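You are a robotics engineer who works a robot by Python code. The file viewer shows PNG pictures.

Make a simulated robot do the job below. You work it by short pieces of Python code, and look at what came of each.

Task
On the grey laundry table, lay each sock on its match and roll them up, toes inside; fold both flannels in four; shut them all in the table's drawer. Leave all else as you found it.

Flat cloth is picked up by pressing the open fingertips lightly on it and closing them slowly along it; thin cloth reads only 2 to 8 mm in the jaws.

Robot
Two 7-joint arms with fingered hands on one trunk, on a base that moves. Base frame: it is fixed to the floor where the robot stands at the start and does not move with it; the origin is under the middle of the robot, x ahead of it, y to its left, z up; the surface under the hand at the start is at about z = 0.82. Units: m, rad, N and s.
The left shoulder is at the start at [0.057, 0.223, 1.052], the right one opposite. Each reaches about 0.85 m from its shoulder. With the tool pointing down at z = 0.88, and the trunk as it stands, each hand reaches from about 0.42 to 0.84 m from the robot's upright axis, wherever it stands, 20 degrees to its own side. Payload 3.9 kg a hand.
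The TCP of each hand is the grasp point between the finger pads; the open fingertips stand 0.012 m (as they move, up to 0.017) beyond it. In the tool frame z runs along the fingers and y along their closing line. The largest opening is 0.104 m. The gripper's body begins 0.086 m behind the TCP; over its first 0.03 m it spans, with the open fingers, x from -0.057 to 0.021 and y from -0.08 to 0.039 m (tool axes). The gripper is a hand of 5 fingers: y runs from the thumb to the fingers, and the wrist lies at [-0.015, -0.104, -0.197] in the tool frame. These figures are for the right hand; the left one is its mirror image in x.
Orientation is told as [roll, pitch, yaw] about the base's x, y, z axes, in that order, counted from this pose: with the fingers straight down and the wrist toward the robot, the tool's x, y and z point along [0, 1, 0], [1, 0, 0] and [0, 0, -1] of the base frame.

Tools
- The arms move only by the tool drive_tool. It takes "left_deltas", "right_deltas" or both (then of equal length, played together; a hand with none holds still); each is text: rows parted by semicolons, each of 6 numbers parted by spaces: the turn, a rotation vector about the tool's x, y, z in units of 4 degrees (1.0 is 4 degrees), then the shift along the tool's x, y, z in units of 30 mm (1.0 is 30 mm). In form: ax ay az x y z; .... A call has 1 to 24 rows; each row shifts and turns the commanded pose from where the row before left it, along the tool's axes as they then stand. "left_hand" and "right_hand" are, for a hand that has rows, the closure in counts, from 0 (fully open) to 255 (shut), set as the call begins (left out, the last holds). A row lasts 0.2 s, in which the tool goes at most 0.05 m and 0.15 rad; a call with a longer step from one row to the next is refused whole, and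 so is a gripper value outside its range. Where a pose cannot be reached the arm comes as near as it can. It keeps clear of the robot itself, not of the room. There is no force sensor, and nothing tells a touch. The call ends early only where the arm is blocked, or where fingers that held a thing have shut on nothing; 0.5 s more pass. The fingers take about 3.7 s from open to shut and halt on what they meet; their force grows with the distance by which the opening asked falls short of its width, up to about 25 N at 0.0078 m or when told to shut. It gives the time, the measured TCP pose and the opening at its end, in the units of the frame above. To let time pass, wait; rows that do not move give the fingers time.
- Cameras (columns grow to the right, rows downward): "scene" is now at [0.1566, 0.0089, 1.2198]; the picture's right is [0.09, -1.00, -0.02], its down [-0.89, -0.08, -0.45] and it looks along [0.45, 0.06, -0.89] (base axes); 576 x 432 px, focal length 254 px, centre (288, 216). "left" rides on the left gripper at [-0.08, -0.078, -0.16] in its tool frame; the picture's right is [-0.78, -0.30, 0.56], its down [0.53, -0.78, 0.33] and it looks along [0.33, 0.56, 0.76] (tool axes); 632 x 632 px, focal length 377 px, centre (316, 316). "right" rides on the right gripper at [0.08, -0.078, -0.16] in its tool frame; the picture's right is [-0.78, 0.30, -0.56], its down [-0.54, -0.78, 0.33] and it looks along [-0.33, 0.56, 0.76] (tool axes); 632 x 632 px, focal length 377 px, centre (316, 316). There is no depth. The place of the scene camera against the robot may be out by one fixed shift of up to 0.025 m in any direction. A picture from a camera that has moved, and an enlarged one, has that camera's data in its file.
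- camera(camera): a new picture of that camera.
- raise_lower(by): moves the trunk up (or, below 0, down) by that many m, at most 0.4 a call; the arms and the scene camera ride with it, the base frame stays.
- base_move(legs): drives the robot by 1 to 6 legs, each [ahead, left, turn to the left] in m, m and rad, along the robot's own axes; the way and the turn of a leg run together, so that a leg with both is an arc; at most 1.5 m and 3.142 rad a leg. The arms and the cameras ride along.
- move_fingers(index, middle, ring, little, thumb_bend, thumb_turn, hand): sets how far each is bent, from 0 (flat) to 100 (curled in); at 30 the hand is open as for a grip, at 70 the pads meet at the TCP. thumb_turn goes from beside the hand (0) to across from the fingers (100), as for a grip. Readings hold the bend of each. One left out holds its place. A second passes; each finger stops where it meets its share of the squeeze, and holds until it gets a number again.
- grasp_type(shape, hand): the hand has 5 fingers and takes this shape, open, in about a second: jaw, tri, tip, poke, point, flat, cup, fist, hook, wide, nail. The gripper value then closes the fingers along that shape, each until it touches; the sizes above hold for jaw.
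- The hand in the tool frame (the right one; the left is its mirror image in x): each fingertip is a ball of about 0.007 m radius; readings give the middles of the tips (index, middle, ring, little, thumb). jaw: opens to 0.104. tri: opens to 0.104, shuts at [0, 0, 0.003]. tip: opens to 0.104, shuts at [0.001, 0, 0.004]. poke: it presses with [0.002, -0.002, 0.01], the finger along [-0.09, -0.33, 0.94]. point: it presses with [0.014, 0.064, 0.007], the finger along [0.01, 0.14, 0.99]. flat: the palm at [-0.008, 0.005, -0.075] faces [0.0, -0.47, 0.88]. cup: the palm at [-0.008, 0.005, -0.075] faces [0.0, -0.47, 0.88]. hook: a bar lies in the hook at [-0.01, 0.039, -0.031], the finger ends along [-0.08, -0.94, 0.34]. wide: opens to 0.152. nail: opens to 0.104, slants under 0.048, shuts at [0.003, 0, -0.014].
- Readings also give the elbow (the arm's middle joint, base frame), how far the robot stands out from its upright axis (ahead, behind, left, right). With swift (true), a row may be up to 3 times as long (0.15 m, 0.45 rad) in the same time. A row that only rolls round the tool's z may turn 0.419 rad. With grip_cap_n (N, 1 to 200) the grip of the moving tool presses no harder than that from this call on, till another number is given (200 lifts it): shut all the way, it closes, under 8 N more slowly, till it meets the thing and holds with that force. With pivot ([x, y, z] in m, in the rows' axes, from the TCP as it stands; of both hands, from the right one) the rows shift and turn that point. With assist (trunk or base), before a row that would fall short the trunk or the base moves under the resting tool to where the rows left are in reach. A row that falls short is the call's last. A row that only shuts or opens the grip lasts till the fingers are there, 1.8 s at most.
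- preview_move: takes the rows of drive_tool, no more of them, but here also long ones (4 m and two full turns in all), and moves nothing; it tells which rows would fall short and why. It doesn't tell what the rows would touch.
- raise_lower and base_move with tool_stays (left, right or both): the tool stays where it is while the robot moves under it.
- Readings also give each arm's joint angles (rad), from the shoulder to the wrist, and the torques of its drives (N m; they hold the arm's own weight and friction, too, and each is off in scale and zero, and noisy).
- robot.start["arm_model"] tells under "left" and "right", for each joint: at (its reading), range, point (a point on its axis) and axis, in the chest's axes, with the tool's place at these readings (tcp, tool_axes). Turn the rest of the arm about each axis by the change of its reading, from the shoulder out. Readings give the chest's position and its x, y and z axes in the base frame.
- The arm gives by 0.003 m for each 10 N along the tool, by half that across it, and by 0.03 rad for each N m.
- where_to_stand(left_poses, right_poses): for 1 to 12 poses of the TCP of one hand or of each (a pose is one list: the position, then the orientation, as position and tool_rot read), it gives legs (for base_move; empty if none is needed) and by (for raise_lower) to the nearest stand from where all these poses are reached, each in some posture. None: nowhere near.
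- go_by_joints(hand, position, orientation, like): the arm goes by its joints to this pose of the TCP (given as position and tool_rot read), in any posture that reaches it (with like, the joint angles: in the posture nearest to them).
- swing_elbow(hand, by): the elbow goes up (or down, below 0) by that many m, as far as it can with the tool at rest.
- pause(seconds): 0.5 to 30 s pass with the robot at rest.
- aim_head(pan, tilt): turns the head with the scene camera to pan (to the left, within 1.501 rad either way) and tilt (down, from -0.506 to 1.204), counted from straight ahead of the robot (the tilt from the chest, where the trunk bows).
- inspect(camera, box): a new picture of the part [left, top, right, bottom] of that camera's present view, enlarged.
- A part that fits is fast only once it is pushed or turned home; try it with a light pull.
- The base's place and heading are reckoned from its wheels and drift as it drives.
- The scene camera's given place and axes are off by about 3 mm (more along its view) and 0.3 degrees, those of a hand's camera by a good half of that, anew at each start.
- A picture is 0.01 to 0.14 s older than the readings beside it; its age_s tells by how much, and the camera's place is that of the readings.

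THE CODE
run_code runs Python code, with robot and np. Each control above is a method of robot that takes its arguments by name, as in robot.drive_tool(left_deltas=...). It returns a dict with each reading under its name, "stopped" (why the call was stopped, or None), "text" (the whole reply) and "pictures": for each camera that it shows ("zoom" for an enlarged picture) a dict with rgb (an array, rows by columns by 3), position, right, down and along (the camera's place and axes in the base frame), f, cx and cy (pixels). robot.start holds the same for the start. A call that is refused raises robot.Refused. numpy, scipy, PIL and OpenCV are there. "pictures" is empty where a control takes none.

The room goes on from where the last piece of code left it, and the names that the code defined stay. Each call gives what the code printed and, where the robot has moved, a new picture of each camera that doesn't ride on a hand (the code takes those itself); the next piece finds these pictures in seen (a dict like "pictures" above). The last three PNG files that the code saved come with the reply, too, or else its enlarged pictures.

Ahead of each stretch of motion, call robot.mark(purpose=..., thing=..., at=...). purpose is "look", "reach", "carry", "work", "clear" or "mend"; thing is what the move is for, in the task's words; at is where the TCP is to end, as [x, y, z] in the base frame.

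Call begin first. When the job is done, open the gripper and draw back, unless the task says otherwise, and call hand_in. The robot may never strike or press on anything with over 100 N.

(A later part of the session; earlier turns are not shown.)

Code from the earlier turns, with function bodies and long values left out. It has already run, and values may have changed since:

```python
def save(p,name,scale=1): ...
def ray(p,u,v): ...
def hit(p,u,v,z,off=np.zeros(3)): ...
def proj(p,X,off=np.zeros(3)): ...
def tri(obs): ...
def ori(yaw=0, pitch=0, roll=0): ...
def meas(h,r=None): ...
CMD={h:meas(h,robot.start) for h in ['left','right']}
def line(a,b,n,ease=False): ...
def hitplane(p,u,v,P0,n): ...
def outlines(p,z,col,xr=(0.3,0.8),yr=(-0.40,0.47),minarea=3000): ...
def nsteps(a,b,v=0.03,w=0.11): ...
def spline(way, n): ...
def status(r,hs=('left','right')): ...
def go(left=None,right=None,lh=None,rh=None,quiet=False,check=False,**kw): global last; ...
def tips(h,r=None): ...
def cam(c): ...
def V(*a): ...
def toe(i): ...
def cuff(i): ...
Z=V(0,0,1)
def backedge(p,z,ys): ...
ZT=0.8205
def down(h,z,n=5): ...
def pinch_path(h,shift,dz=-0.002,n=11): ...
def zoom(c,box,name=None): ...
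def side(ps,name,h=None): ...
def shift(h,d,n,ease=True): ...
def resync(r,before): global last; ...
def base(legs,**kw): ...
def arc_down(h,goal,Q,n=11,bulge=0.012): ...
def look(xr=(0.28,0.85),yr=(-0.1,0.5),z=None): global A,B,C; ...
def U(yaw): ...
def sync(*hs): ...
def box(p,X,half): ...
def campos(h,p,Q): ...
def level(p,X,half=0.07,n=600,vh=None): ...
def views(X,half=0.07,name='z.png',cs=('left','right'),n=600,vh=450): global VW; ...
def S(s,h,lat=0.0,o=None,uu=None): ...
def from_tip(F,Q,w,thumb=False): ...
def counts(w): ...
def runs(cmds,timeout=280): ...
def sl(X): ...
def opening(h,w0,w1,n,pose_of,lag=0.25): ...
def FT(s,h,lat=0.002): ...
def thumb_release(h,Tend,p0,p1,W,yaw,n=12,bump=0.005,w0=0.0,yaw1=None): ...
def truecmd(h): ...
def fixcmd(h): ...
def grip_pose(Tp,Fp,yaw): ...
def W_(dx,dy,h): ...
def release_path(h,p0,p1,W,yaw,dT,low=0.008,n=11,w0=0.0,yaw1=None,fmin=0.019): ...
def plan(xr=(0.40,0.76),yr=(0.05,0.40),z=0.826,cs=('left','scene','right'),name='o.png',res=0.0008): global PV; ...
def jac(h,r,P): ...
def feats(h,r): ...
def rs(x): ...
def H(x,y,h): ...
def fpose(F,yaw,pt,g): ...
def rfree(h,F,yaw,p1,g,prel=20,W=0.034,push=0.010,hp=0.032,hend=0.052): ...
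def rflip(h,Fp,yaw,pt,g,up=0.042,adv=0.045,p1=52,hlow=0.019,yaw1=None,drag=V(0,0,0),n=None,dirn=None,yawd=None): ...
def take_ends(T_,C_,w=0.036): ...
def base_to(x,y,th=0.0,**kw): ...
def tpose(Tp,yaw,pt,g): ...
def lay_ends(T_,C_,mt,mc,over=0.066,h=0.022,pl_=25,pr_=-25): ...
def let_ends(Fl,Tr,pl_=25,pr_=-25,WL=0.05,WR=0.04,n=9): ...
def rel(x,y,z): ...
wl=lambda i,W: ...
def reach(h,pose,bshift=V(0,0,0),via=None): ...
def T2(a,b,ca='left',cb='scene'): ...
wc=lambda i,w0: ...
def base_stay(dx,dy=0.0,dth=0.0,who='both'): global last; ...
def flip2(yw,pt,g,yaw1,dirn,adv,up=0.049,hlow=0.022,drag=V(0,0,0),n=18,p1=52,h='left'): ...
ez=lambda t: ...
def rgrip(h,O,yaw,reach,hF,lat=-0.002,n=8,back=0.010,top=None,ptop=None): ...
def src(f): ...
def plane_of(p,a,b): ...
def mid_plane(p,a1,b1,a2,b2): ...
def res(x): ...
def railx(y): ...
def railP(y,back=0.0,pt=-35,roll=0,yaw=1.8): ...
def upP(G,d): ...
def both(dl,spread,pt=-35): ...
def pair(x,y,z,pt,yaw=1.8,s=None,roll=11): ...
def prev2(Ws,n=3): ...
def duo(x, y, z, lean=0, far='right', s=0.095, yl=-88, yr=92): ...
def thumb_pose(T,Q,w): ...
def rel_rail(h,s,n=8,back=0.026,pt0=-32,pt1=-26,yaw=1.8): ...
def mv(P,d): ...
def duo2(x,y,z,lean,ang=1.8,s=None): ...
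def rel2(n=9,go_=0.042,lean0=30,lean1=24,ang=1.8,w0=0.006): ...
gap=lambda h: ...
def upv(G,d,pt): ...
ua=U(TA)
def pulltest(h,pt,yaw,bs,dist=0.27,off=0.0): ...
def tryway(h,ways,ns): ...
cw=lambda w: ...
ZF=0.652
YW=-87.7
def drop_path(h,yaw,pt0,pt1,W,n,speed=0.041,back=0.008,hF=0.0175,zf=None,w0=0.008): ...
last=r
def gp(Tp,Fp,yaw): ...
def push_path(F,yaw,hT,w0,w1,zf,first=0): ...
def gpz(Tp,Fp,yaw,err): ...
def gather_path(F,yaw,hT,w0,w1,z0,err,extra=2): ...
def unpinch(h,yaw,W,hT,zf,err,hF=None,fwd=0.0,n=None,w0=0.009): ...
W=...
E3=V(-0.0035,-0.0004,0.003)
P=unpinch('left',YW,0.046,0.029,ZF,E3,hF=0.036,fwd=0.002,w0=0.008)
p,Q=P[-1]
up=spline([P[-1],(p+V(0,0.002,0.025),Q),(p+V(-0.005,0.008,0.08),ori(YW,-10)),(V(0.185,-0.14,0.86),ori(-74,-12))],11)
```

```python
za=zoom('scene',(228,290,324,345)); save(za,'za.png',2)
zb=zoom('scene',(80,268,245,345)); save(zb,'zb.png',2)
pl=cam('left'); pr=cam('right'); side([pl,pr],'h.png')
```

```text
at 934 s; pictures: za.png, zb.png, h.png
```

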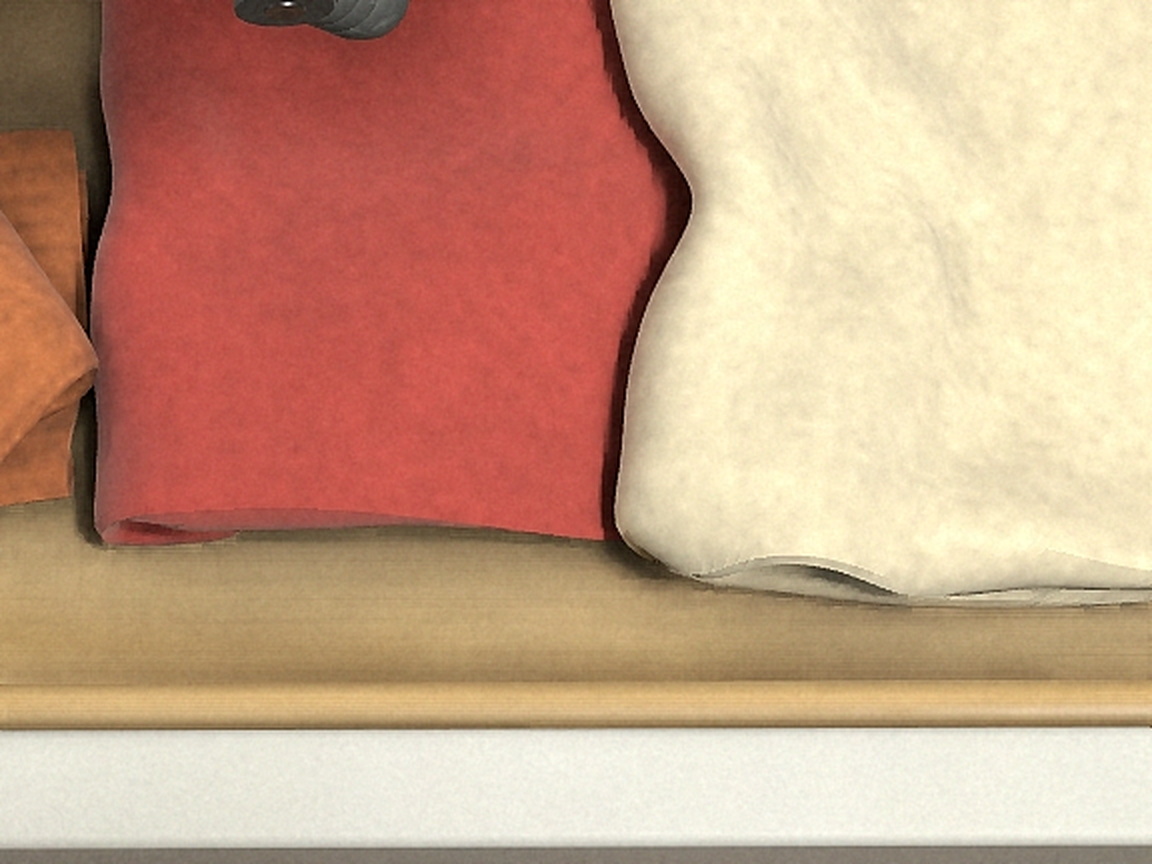

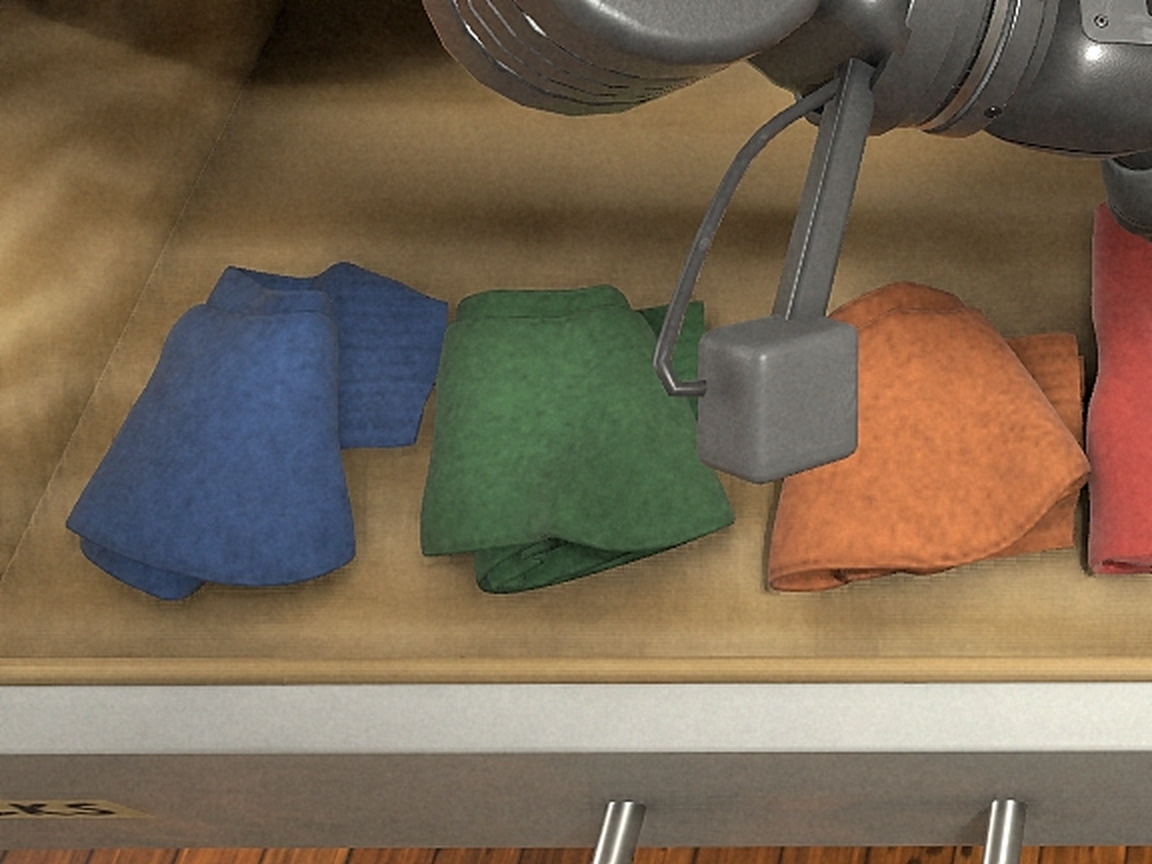

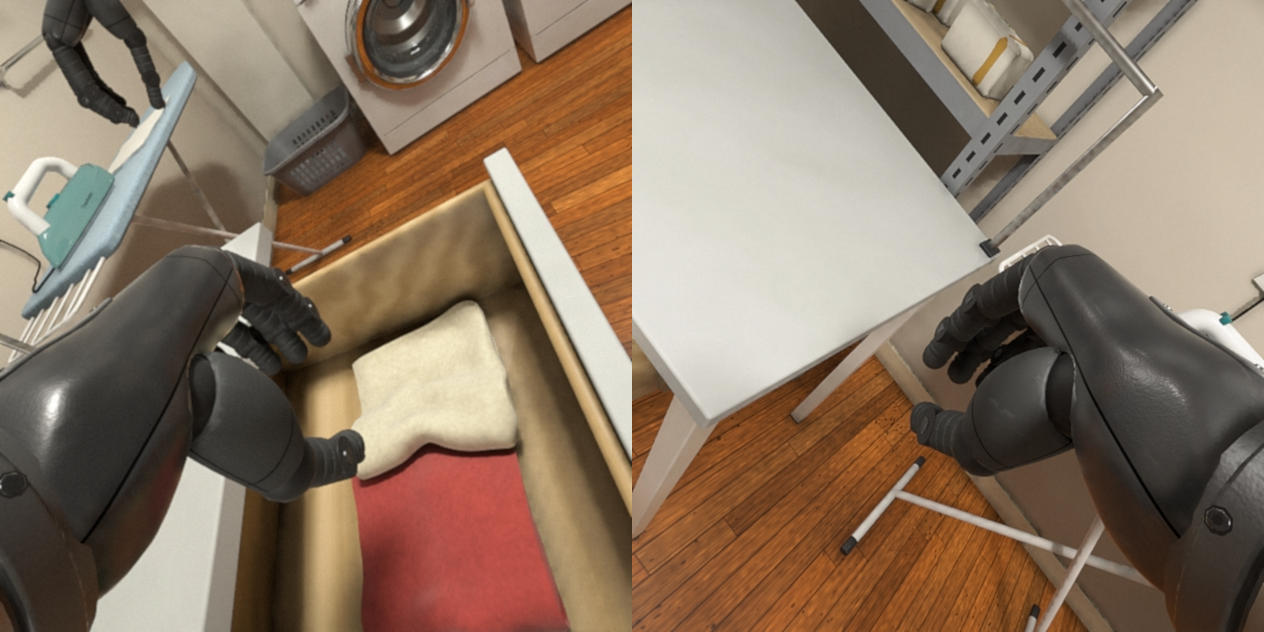

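```python
ps=cam('scene')
zf_=zoom('scene',(130,335,290,432)); save(zf_,'zf.png',2)
a=hit(zb,288,377,0.798); b=hit(za,288,424,0.798); print('outer top edge',a.round(4),b.round(4))
def panel(y): return 0.0475-0.040*(y-0.03)
for y,yw,pt in ((0.03,-20,-58),(-0.02,-25,-58),(-0.07,-30,-58),(0.03,-10,-55),(0.03,-30,-50)):
    Q=ori(yw,pt); z=0.765
    S0=(V(panel(y)-0.03,y,z),Q); W1=(V(0.11,y-0.07,0.875),ori(yw-25,-35)); W2=(V(0.02,y-0.01,0.845),ori(yw-5,pt+4)); E1=(V(panel(y)+0.245,y+0.01,z),ori(yw+8,pt))
    print(y,yw,pt,tryway('left',[W1,W2,S0,E1],[5,5,4,8]))
```

```text
outer top edge [0.045  0.0642 0.798 ] [ 0.0554 -0.1561  0.798 ]
0.03 -20 -58 every row is in reach
-0.02 -25 -58 every row is in reach
-0.07 -30 -58 every row is in reach
0.03 -10 -55 left hand would fall short: row 4, 5, 6, 7, 8 (row 4: joint 4 at its end (1 is at the shoulder); short by 0.013 m and 0.087 rad; another posture of the arm reaches the last pose; with assist the robot looks for a place from which 
0.03 -30 -50 every row is in reach
at 934 s; pictures: scene, zf.png
```

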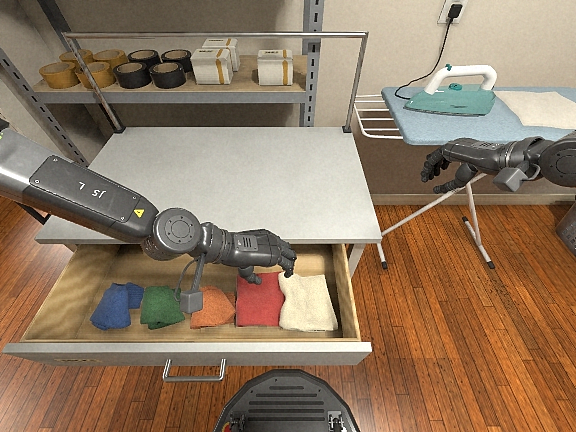

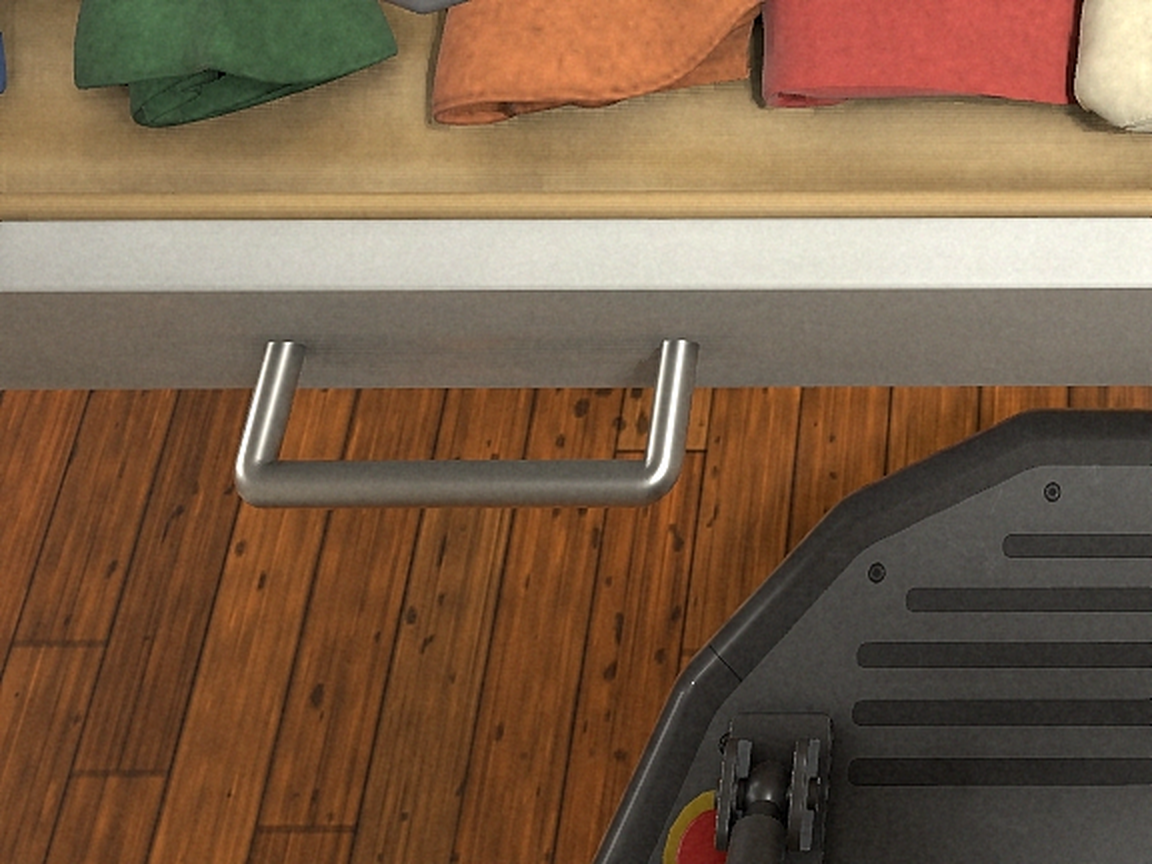

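```python
y=0.03; z=0.767
W1=(V(0.11,-0.05,0.878),ori(-48,-35)); W2=(V(0.018,0.02,0.845),ori(-25,-54)); S0=(V(0.014,y,z),ori(-19,-58))
E1=(V(0.268,y+0.0102,z),ori(-4,-58))
Lp=spline([CMD['left'],W1,W2,(V(0.010,y,0.80),ori(-20,-58)),S0],20)
robot.mark(purpose='reach',thing='drawer',at=[float(v) for v in S0[0]])
r=go(left=Lp,lh=250,check=True)
robot.mark(purpose='work',thing='drawer',at=[0.283,0.04,z])
def smooth(a,b,n):
    L_=line(a,b,200); return [L_[int(round(199*(lambda t:0.2*t+0.8*(3*t*t-2*t**3))(i/n)))] for i in range(1,n+1)]
r=go(left=smooth(S0,E1,22),check=True)
print(tips('left').round(4).tolist())
zs=zoom('scene',(60,200,400,300)); save(zs,'zs.png',2)
pl=cam('left'); save(pl,'l.png')
```

```text
left pos [0.0133 0.032  0.772 ] err mm [-0.7  2.   5. ] rot err deg 0.43 rpy [  0.4 -57.9 -19.7] w 0.0018 bend [69.0, 68.0, 69.0, 69.0, 69.0, 100.0] q [0.281, 1.047, -2.058, 1.887, -1.859, -1.641, 2.292] tq [2.45, 6.68, -0.33, 3.25, -0.86, -0.63, 0.11]
left pos [0.2633 0.0389 0.7701] err mm [-4.7 -1.3  3.1] rot err deg 0.54 rpy [  0.2 -57.7  -4.6] w 0.0021 bend [69.0, 70.0, 68.0, 69.0, 69.0, 100.0] q [0.611, 0.88, -1.766, 1.766, -1.306, -1.358, 2.286] tq [13.29, 4.59, 6.47, 1.61, -0.92, -0.91, 0.09]
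[[0.27, 0.0318, 0.7745], [0.2704, 0.0503, 0.7746], [0.2718, 0.0659, 0.7788], [0.2629, 0.0826, 0.7853], [0.2614, 0.0395, 0.7605]]
at 944 s; pictures: scene, zs.png, l.png
```

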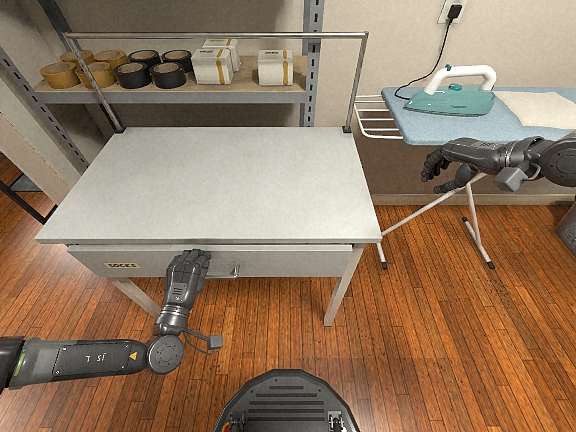

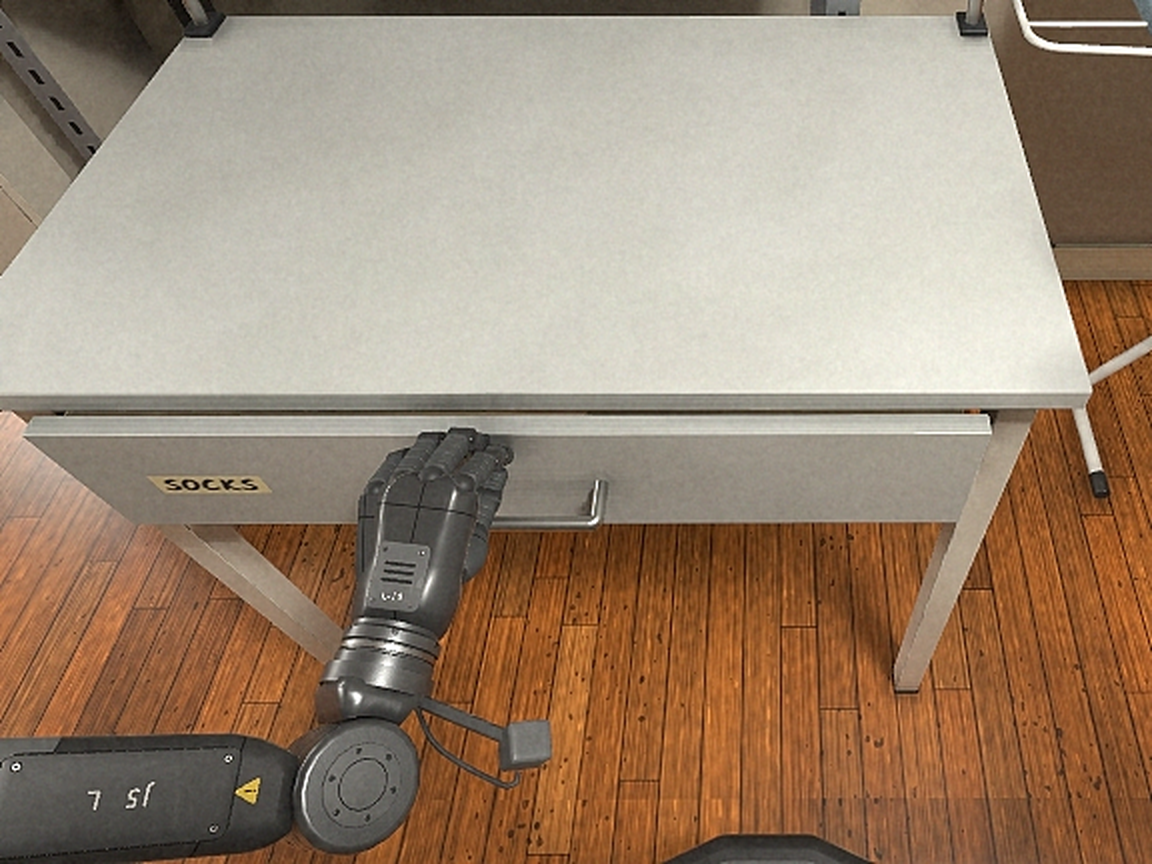

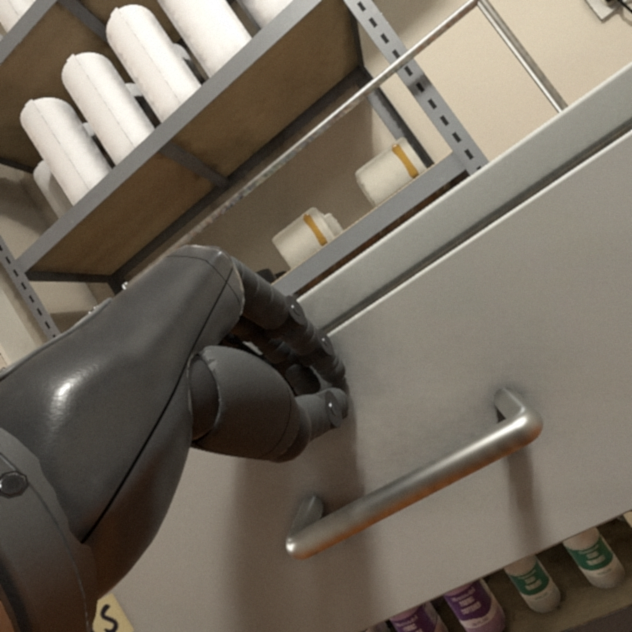

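```python
def ex(): return float((CMD['left'][0]-meas('left')[0])@ua)
e0=ex(); print('e0',e0)
r=go(left=shift('left',ua*0.018,5),quiet=True); print(meas('left')[0].round(4),round(ex(),4),r['left_joint torques'])
for k in range(4):
    if ex()>e0+0.0035: break
    r=go(left=shift('left',ua*0.004,2),quiet=True); print(meas('left')[0].round(4),round(ex(),4),r['left_joint torques'])
zs=zoom('scene',(280,215,400,305)); save(zs,'zs.png')
pl=cam('left'); save(pl,'l.png')
```

```text
e0 0.004748384987330261
[0.2812 0.0385 0.7708] 0.0049 [13.17, 3.81, 6.08, 1.53, -0.72, -0.61, 0.04]
[0.283  0.0386 0.7713] 0.0071 [14.65, 3.59, 7.23, 0.37, -0.48, -0.67, 0.11]
[0.2836 0.0386 0.7716] 0.0105 [16.5, 3.51, 9.04, -0.37, -0.17, -0.57, 0.04]
at 947 s; pictures: scene, zs.png, l.png
```

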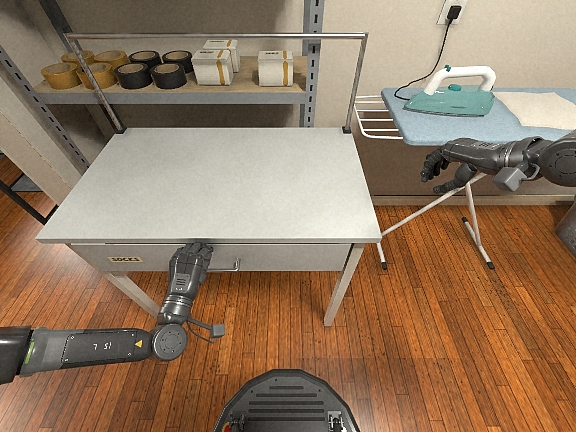

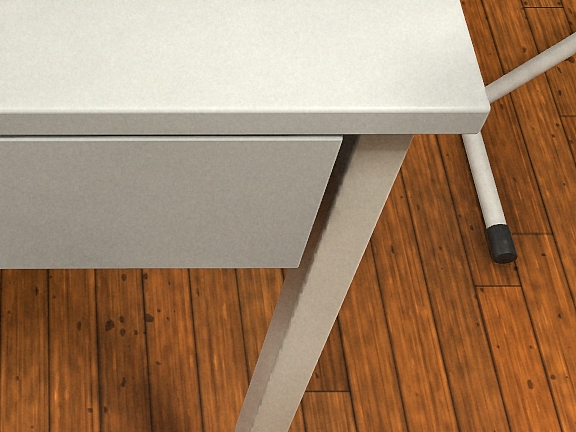

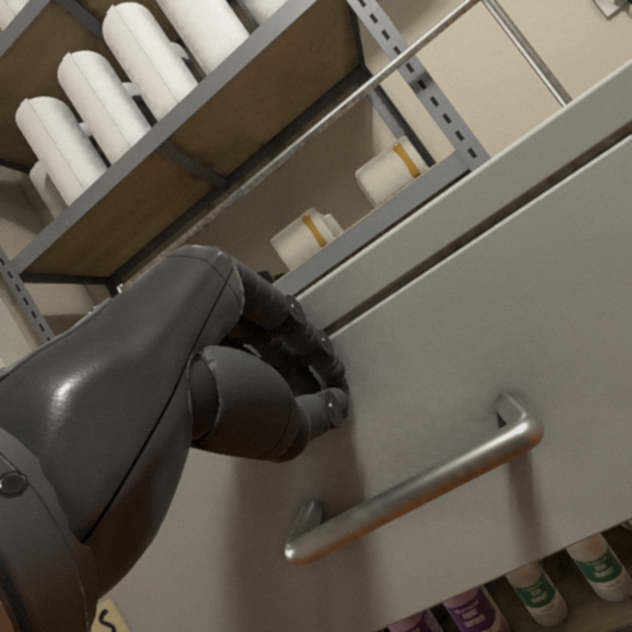

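```python
p,Q=CMD['left']
robot.mark(purpose='clear',thing='drawer',at=[0.17,0.09,0.81])
r=go(left=line(CMD['left'],(p-ua*0.03,Q),3),quiet=True)
RL=(V(0.17,0.08,0.80),ori(-12,-48))
r=go(left=line(CMD['left'],RL,14,True),right=line(CMD['right'],(V(0.26,-0.49,0.96),ori(24,-16)),14,True),lh=0,rh=0,check=True)
pl=cam('left'); ps=cam('scene')
zs=zoom('scene',(170,225,270,300)); save(zs,'zs.png')
zl=zoom('left',(300,230,560,490)); save(zl,'zl.png')
zc=zoom('scene',(320,225,390,277)); save(zc,'zc.png')
print('predicted corner',proj(zs,V(0.2674,-0.0312,0.7169)),proj(zl,V(0.2674,-0.0312,0.7169)))
```

```text
left pos [0.1699 0.0795 0.8047] err mm [-0.1 -0.5  4.7] rot err deg 0.5 rpy [  0.5 -48.1 -12.7] w 0.0976 bend [31.0, 30.0, 29.0, 30.0, 34.0, 97.0] q [0.616, 1.248, -1.888, 2.101, -1.408, -1.211, 2.313] tq [5.98, 6.58, 2.67, 3.16, -0.87, -0.72, 0.09]
right pos [ 0.2612 -0.4905  0.961 ] err mm [ 1.2 -0.5  1. ] rot err deg 0.34 rpy [ -0.1 -15.8  24.3] w 0.1038 bend [30.0, 30.0, 30.0, 30.0, 30.0, 97.0] q [0.595, 1.721, -0.857, 2.283, 0.969, -0.407, 0.62] tq [6.59, 11.31, 4.58, -0.58, -0.09, 0.72, 0.16]
predicted corner [388.6273658  257.94226793] [523.91941454 297.08421978]
at 954 s; pictures: scene, zs.png, zl.png, zc.png
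```

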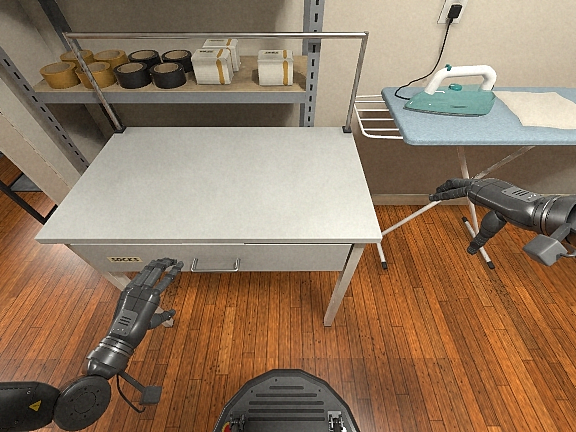

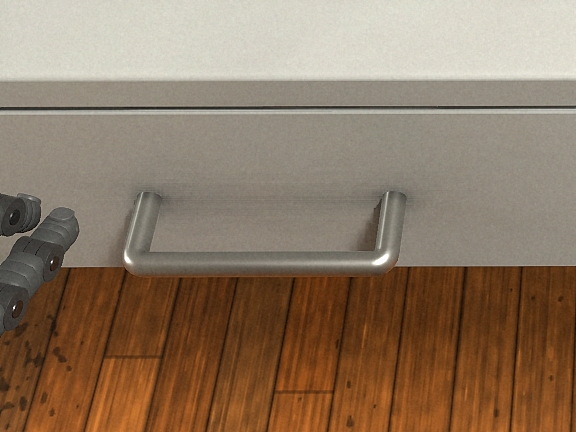

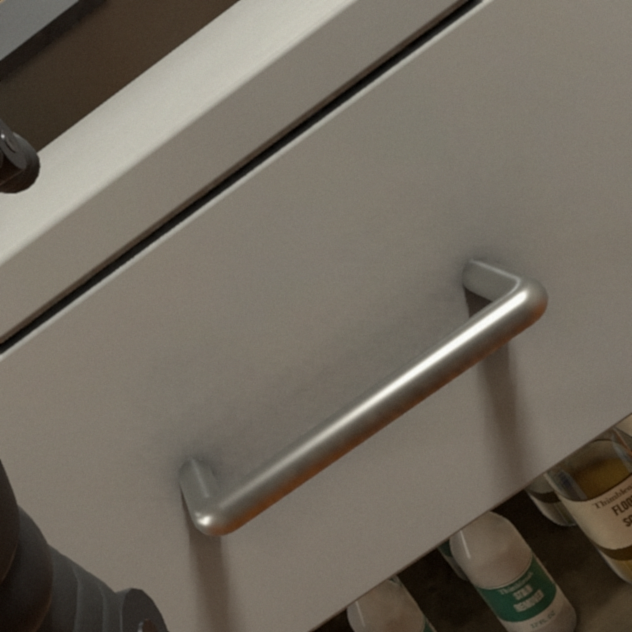

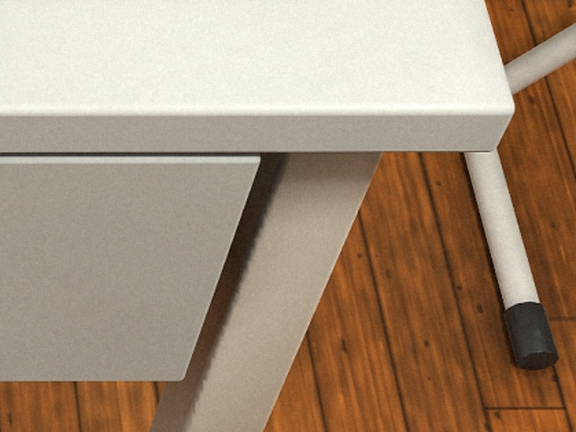

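```python
print('handle corner now',tri([ray(zs,385,263),ray(zl,529,299)]))
for nm,sa,sb,la,lb in (('slab top',(0,80),(575,79),(0,262),(325,0)),('slab bottom',(0,107),(575,105),(0,340),(462,0)),('panel top front',(0,114),(575,112),(0,355),(488,0))):
    o1,n1=plane_of(zs,sa,sb); o2,n2=plane_of(zl,la,lb); y=0.0
    A=np.array([[n1[0],n1[2]],[n2[0],n2[2]]]); b=np.array([n1@o1,n2@o2]); print(nm,np.linalg.solve(A,b).round(4))
```

```text
handle corner now (array([ 0.2639706 , -0.0306878 ,  0.71755573]), [np.float64(0.0006504288329888378), np.float64(0.0006504288329888401)])
slab top [0.2962 0.8229]
slab bottom [0.2997 0.7967]
panel top front [0.299 0.792]
at 954 s; pictures: none, as the robot has not moved
```

```python
yp=0.135; xp=0.2975-0.04*yp
Qp=ori(0,-62); PP=(V(xp-0.0145,yp,0.728),Qp)
robot.mark(purpose='mend',thing='drawer',at=[float(v) for v in PP[0]])
r=go(left=spline([CMD['left'],(V(0.215,yp-0.01,0.745),ori(-4,-58)),(PP[0]-ua*0.006,Qp)],18),lh=250,check=True)
e0=ex(); print('free',e0,meas('left')[0].round(4))
for k in range(5):
    r=go(left=shift('left',ua*(0.008 if k==0 else 0.004),2),quiet=True); print(meas('left')[0].round(4),round(ex()-e0,4),r['left_joint torques'])
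    if ex()>e0+0.008: break
zc=zoom('scene',(320,225,390,277)); save(zc,'zc.png')
```

```text
left pos [0.2632 0.1328 0.7348] err mm [-8.4 -2.   6.8] rot err deg 2.01 rpy [  1.  -63.6  -2. ] w 0.031 bend [33.0, 71.0, 57.0, 57.0, 65.0, 100.0] q [0.56, 0.894, -1.785, 1.456, -1.417, -1.461, 2.602] tq [13.85, 4.58, 6.69, -1.1, 1.02, 0.86, -0.03]
free 0.008476689233219599 [0.2632 0.1328 0.7348]
[0.2653 0.1319 0.7367] 0.0059 [17.96, 3.71, 9.17, -2.45, 2.0, 1.87, -0.16]
time_s: 959.9
left_position: [0.2685, 0.1314, 0.7365]
left_tool_rot: [0.016, -1.154, -0.04]
left_width: 0.0363
left_shape: jaw
left_bend: [45.0, 67.0, 58.0, 58.0, 65.0, 100.0]
left_fingertips: [[-0.0056, 0.0332, 0.0087], [0.0108, 0.0123, 0.003], [0.0278, 0.0232, 0.0003], [0.044, 0.0258, -0.0121], [-0.0011, -0.0082, 0.0008]]
left_joint angles: [0.546, 0.874, -1.773, 1.419, -1.452, -1.494, 2.625]
left_joint torques: [9.88, 6.54, 3.7, 1.14, -0.39, -0.78, 0.01]
left_elbow: [-0.036, 0.285, 0.981]
right_position: [0.263, -0.4906, 0.9604]
right_tool_rot: [0.0, -0.276, 0.422]
right_width: 0.1038
right_shape: jaw
right_bend: [30.0, 30.0, 30.0, 30.0, 30.0, 97.0]
right_fingertips: [[0.0076, 0.0578, 0.0032], [-0.0118, 0.0591, 0.0039], [-0.0276, 0.0598, -0.0001], [-0.0433, 0.0581, -0.019], [-0.0003, -0.0603, 0.0017]]
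right_joint angles: [0.595, 1.716, -0.855, 2.281, 0.969, -0.412, 0.618]
right_joint torques: [7.63, 10.78, 4.12, -0.45, -0.21, 0.75, 0.15]
right_elbow: [-0.11, -0.73, 1.214]
left joints allow a turn about the tool's z of: [2.094, -4.014]
trunk travel left (down, up): [-0.295, 0.097]
robot x, y, heading: [-0.142, -0.1797, 0.04]
stands out: [0.47, 0.37, 0.53, 0.62]
chest position: [-0.1653, -0.1826, 1.1801]
chest axes: [[0.9986, 0.0385, -0.0351], [-0.0385, 0.9993, 0.0005], [0.0351, 0.0009, 0.9994]]
head pan, tilt: [-0.002, 0.848]
stopped in row 2 (left hand): the arm was blocked; the commanded pose is now the measured one
left pos [0.2685 0.1314 0.7365] err mm [-15.1  -3.8   8.5] rot err deg 4.39 rpy [  0.9 -66.1  -2.3] w 0.0363 bend [45.0, 67.0, 58.0, 58.0, 65.0, 100.0] q [0.546, 0.874, -1.773, 1.419, -1.452, -1.494, 2.625] tq [9.88, 6.54, 3.7, 1.14, -0.39, -0.78, 0.01]
STOPPED stopped in row 2 (left hand): the arm was blocked; the commanded pose is now the measured one
Traceback (most recent call last):
  File "code289", line 7, in <module>
    r=go(left=shift('left',ua*(0.008 if k==0 else 0.004),2),quiet=True); print(meas('left')[0].round(4),round(ex()-e0,4),r['left_joint torques'])
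  File "code12", line 38, in go
    raise RuntimeError('stopped')
RuntimeError: stopped
at 960 s; pictures: scene
```

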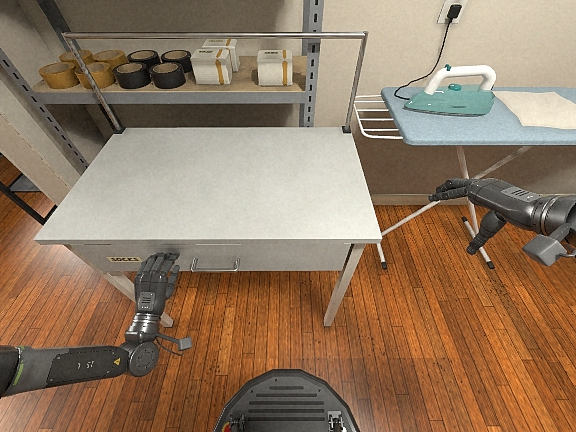

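```python
sync('left'); p,Q=CMD['left']
robot.mark(purpose='clear',thing='drawer',at=[0.16,0.14,0.79])
r=go(left=line(CMD['left'],(p-ua*0.05,Q),4),quiet=True)
r=go(left=line(CMD['left'],(V(0.165,0.135,0.785),ori(-8,-52)),14,True),lh=0,check=True)
ps=cam('scene')
zs=zoom('scene',(170,225,270,300)); save(zs,'zs.png')
zc=zoom('scene',(320,225,390,277)); save(zc,'zc.png')
save(ps,'s.png',2)
print(last['robot x, y, heading'],[hit(ps,*uv,ZT).round(4) for uv in [(36,238.5),(381,238.5)]])
```

```text
left pos [0.1652 0.1356 0.7871] err mm [0.2 0.6 2.1] rot err deg 1.2 rpy [ -0.3 -50.8  -7.6] w 0.0983 bend [30.0, 30.0, 30.0, 31.0, 34.0, 97.0] q [0.559, 1.272, -1.883, 1.963, -1.478, -1.312, 2.485] tq [5.39, 8.33, 2.42, 2.64, -0.81, -0.81, 0.06]
[-0.1502, -0.185, 0.045] [array([0.2783, 0.4615, 0.8205]), array([ 0.3159, -0.4001,  0.8205])]
at 965 s; pictures: scene, zs.png, zc.png, s.png
```

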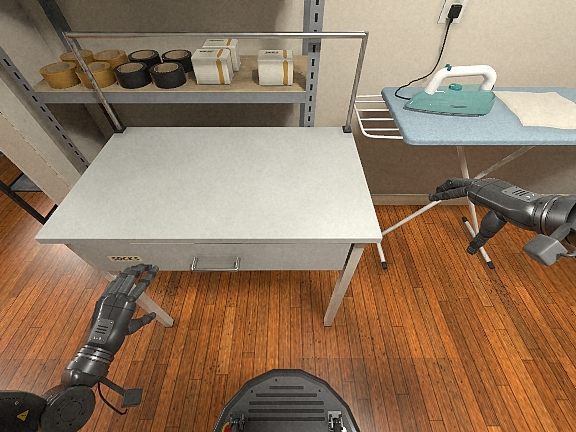

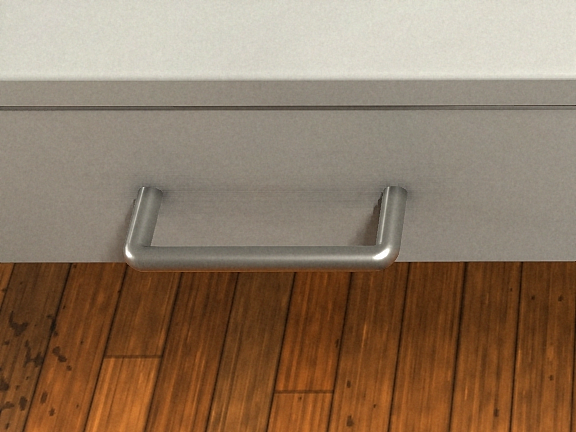

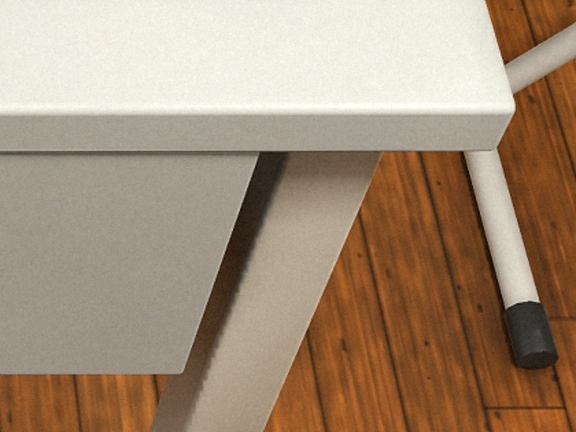

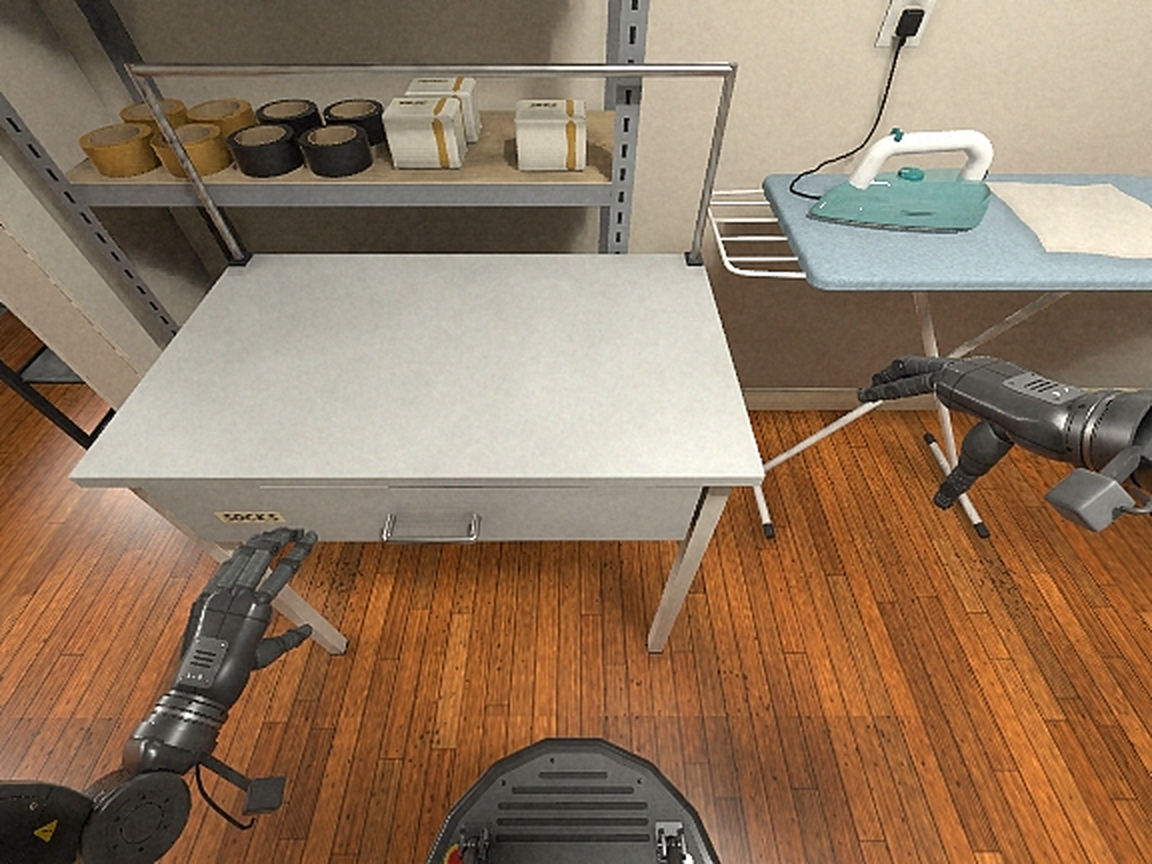

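Request:
hand_in()

```text
Handed in.
```

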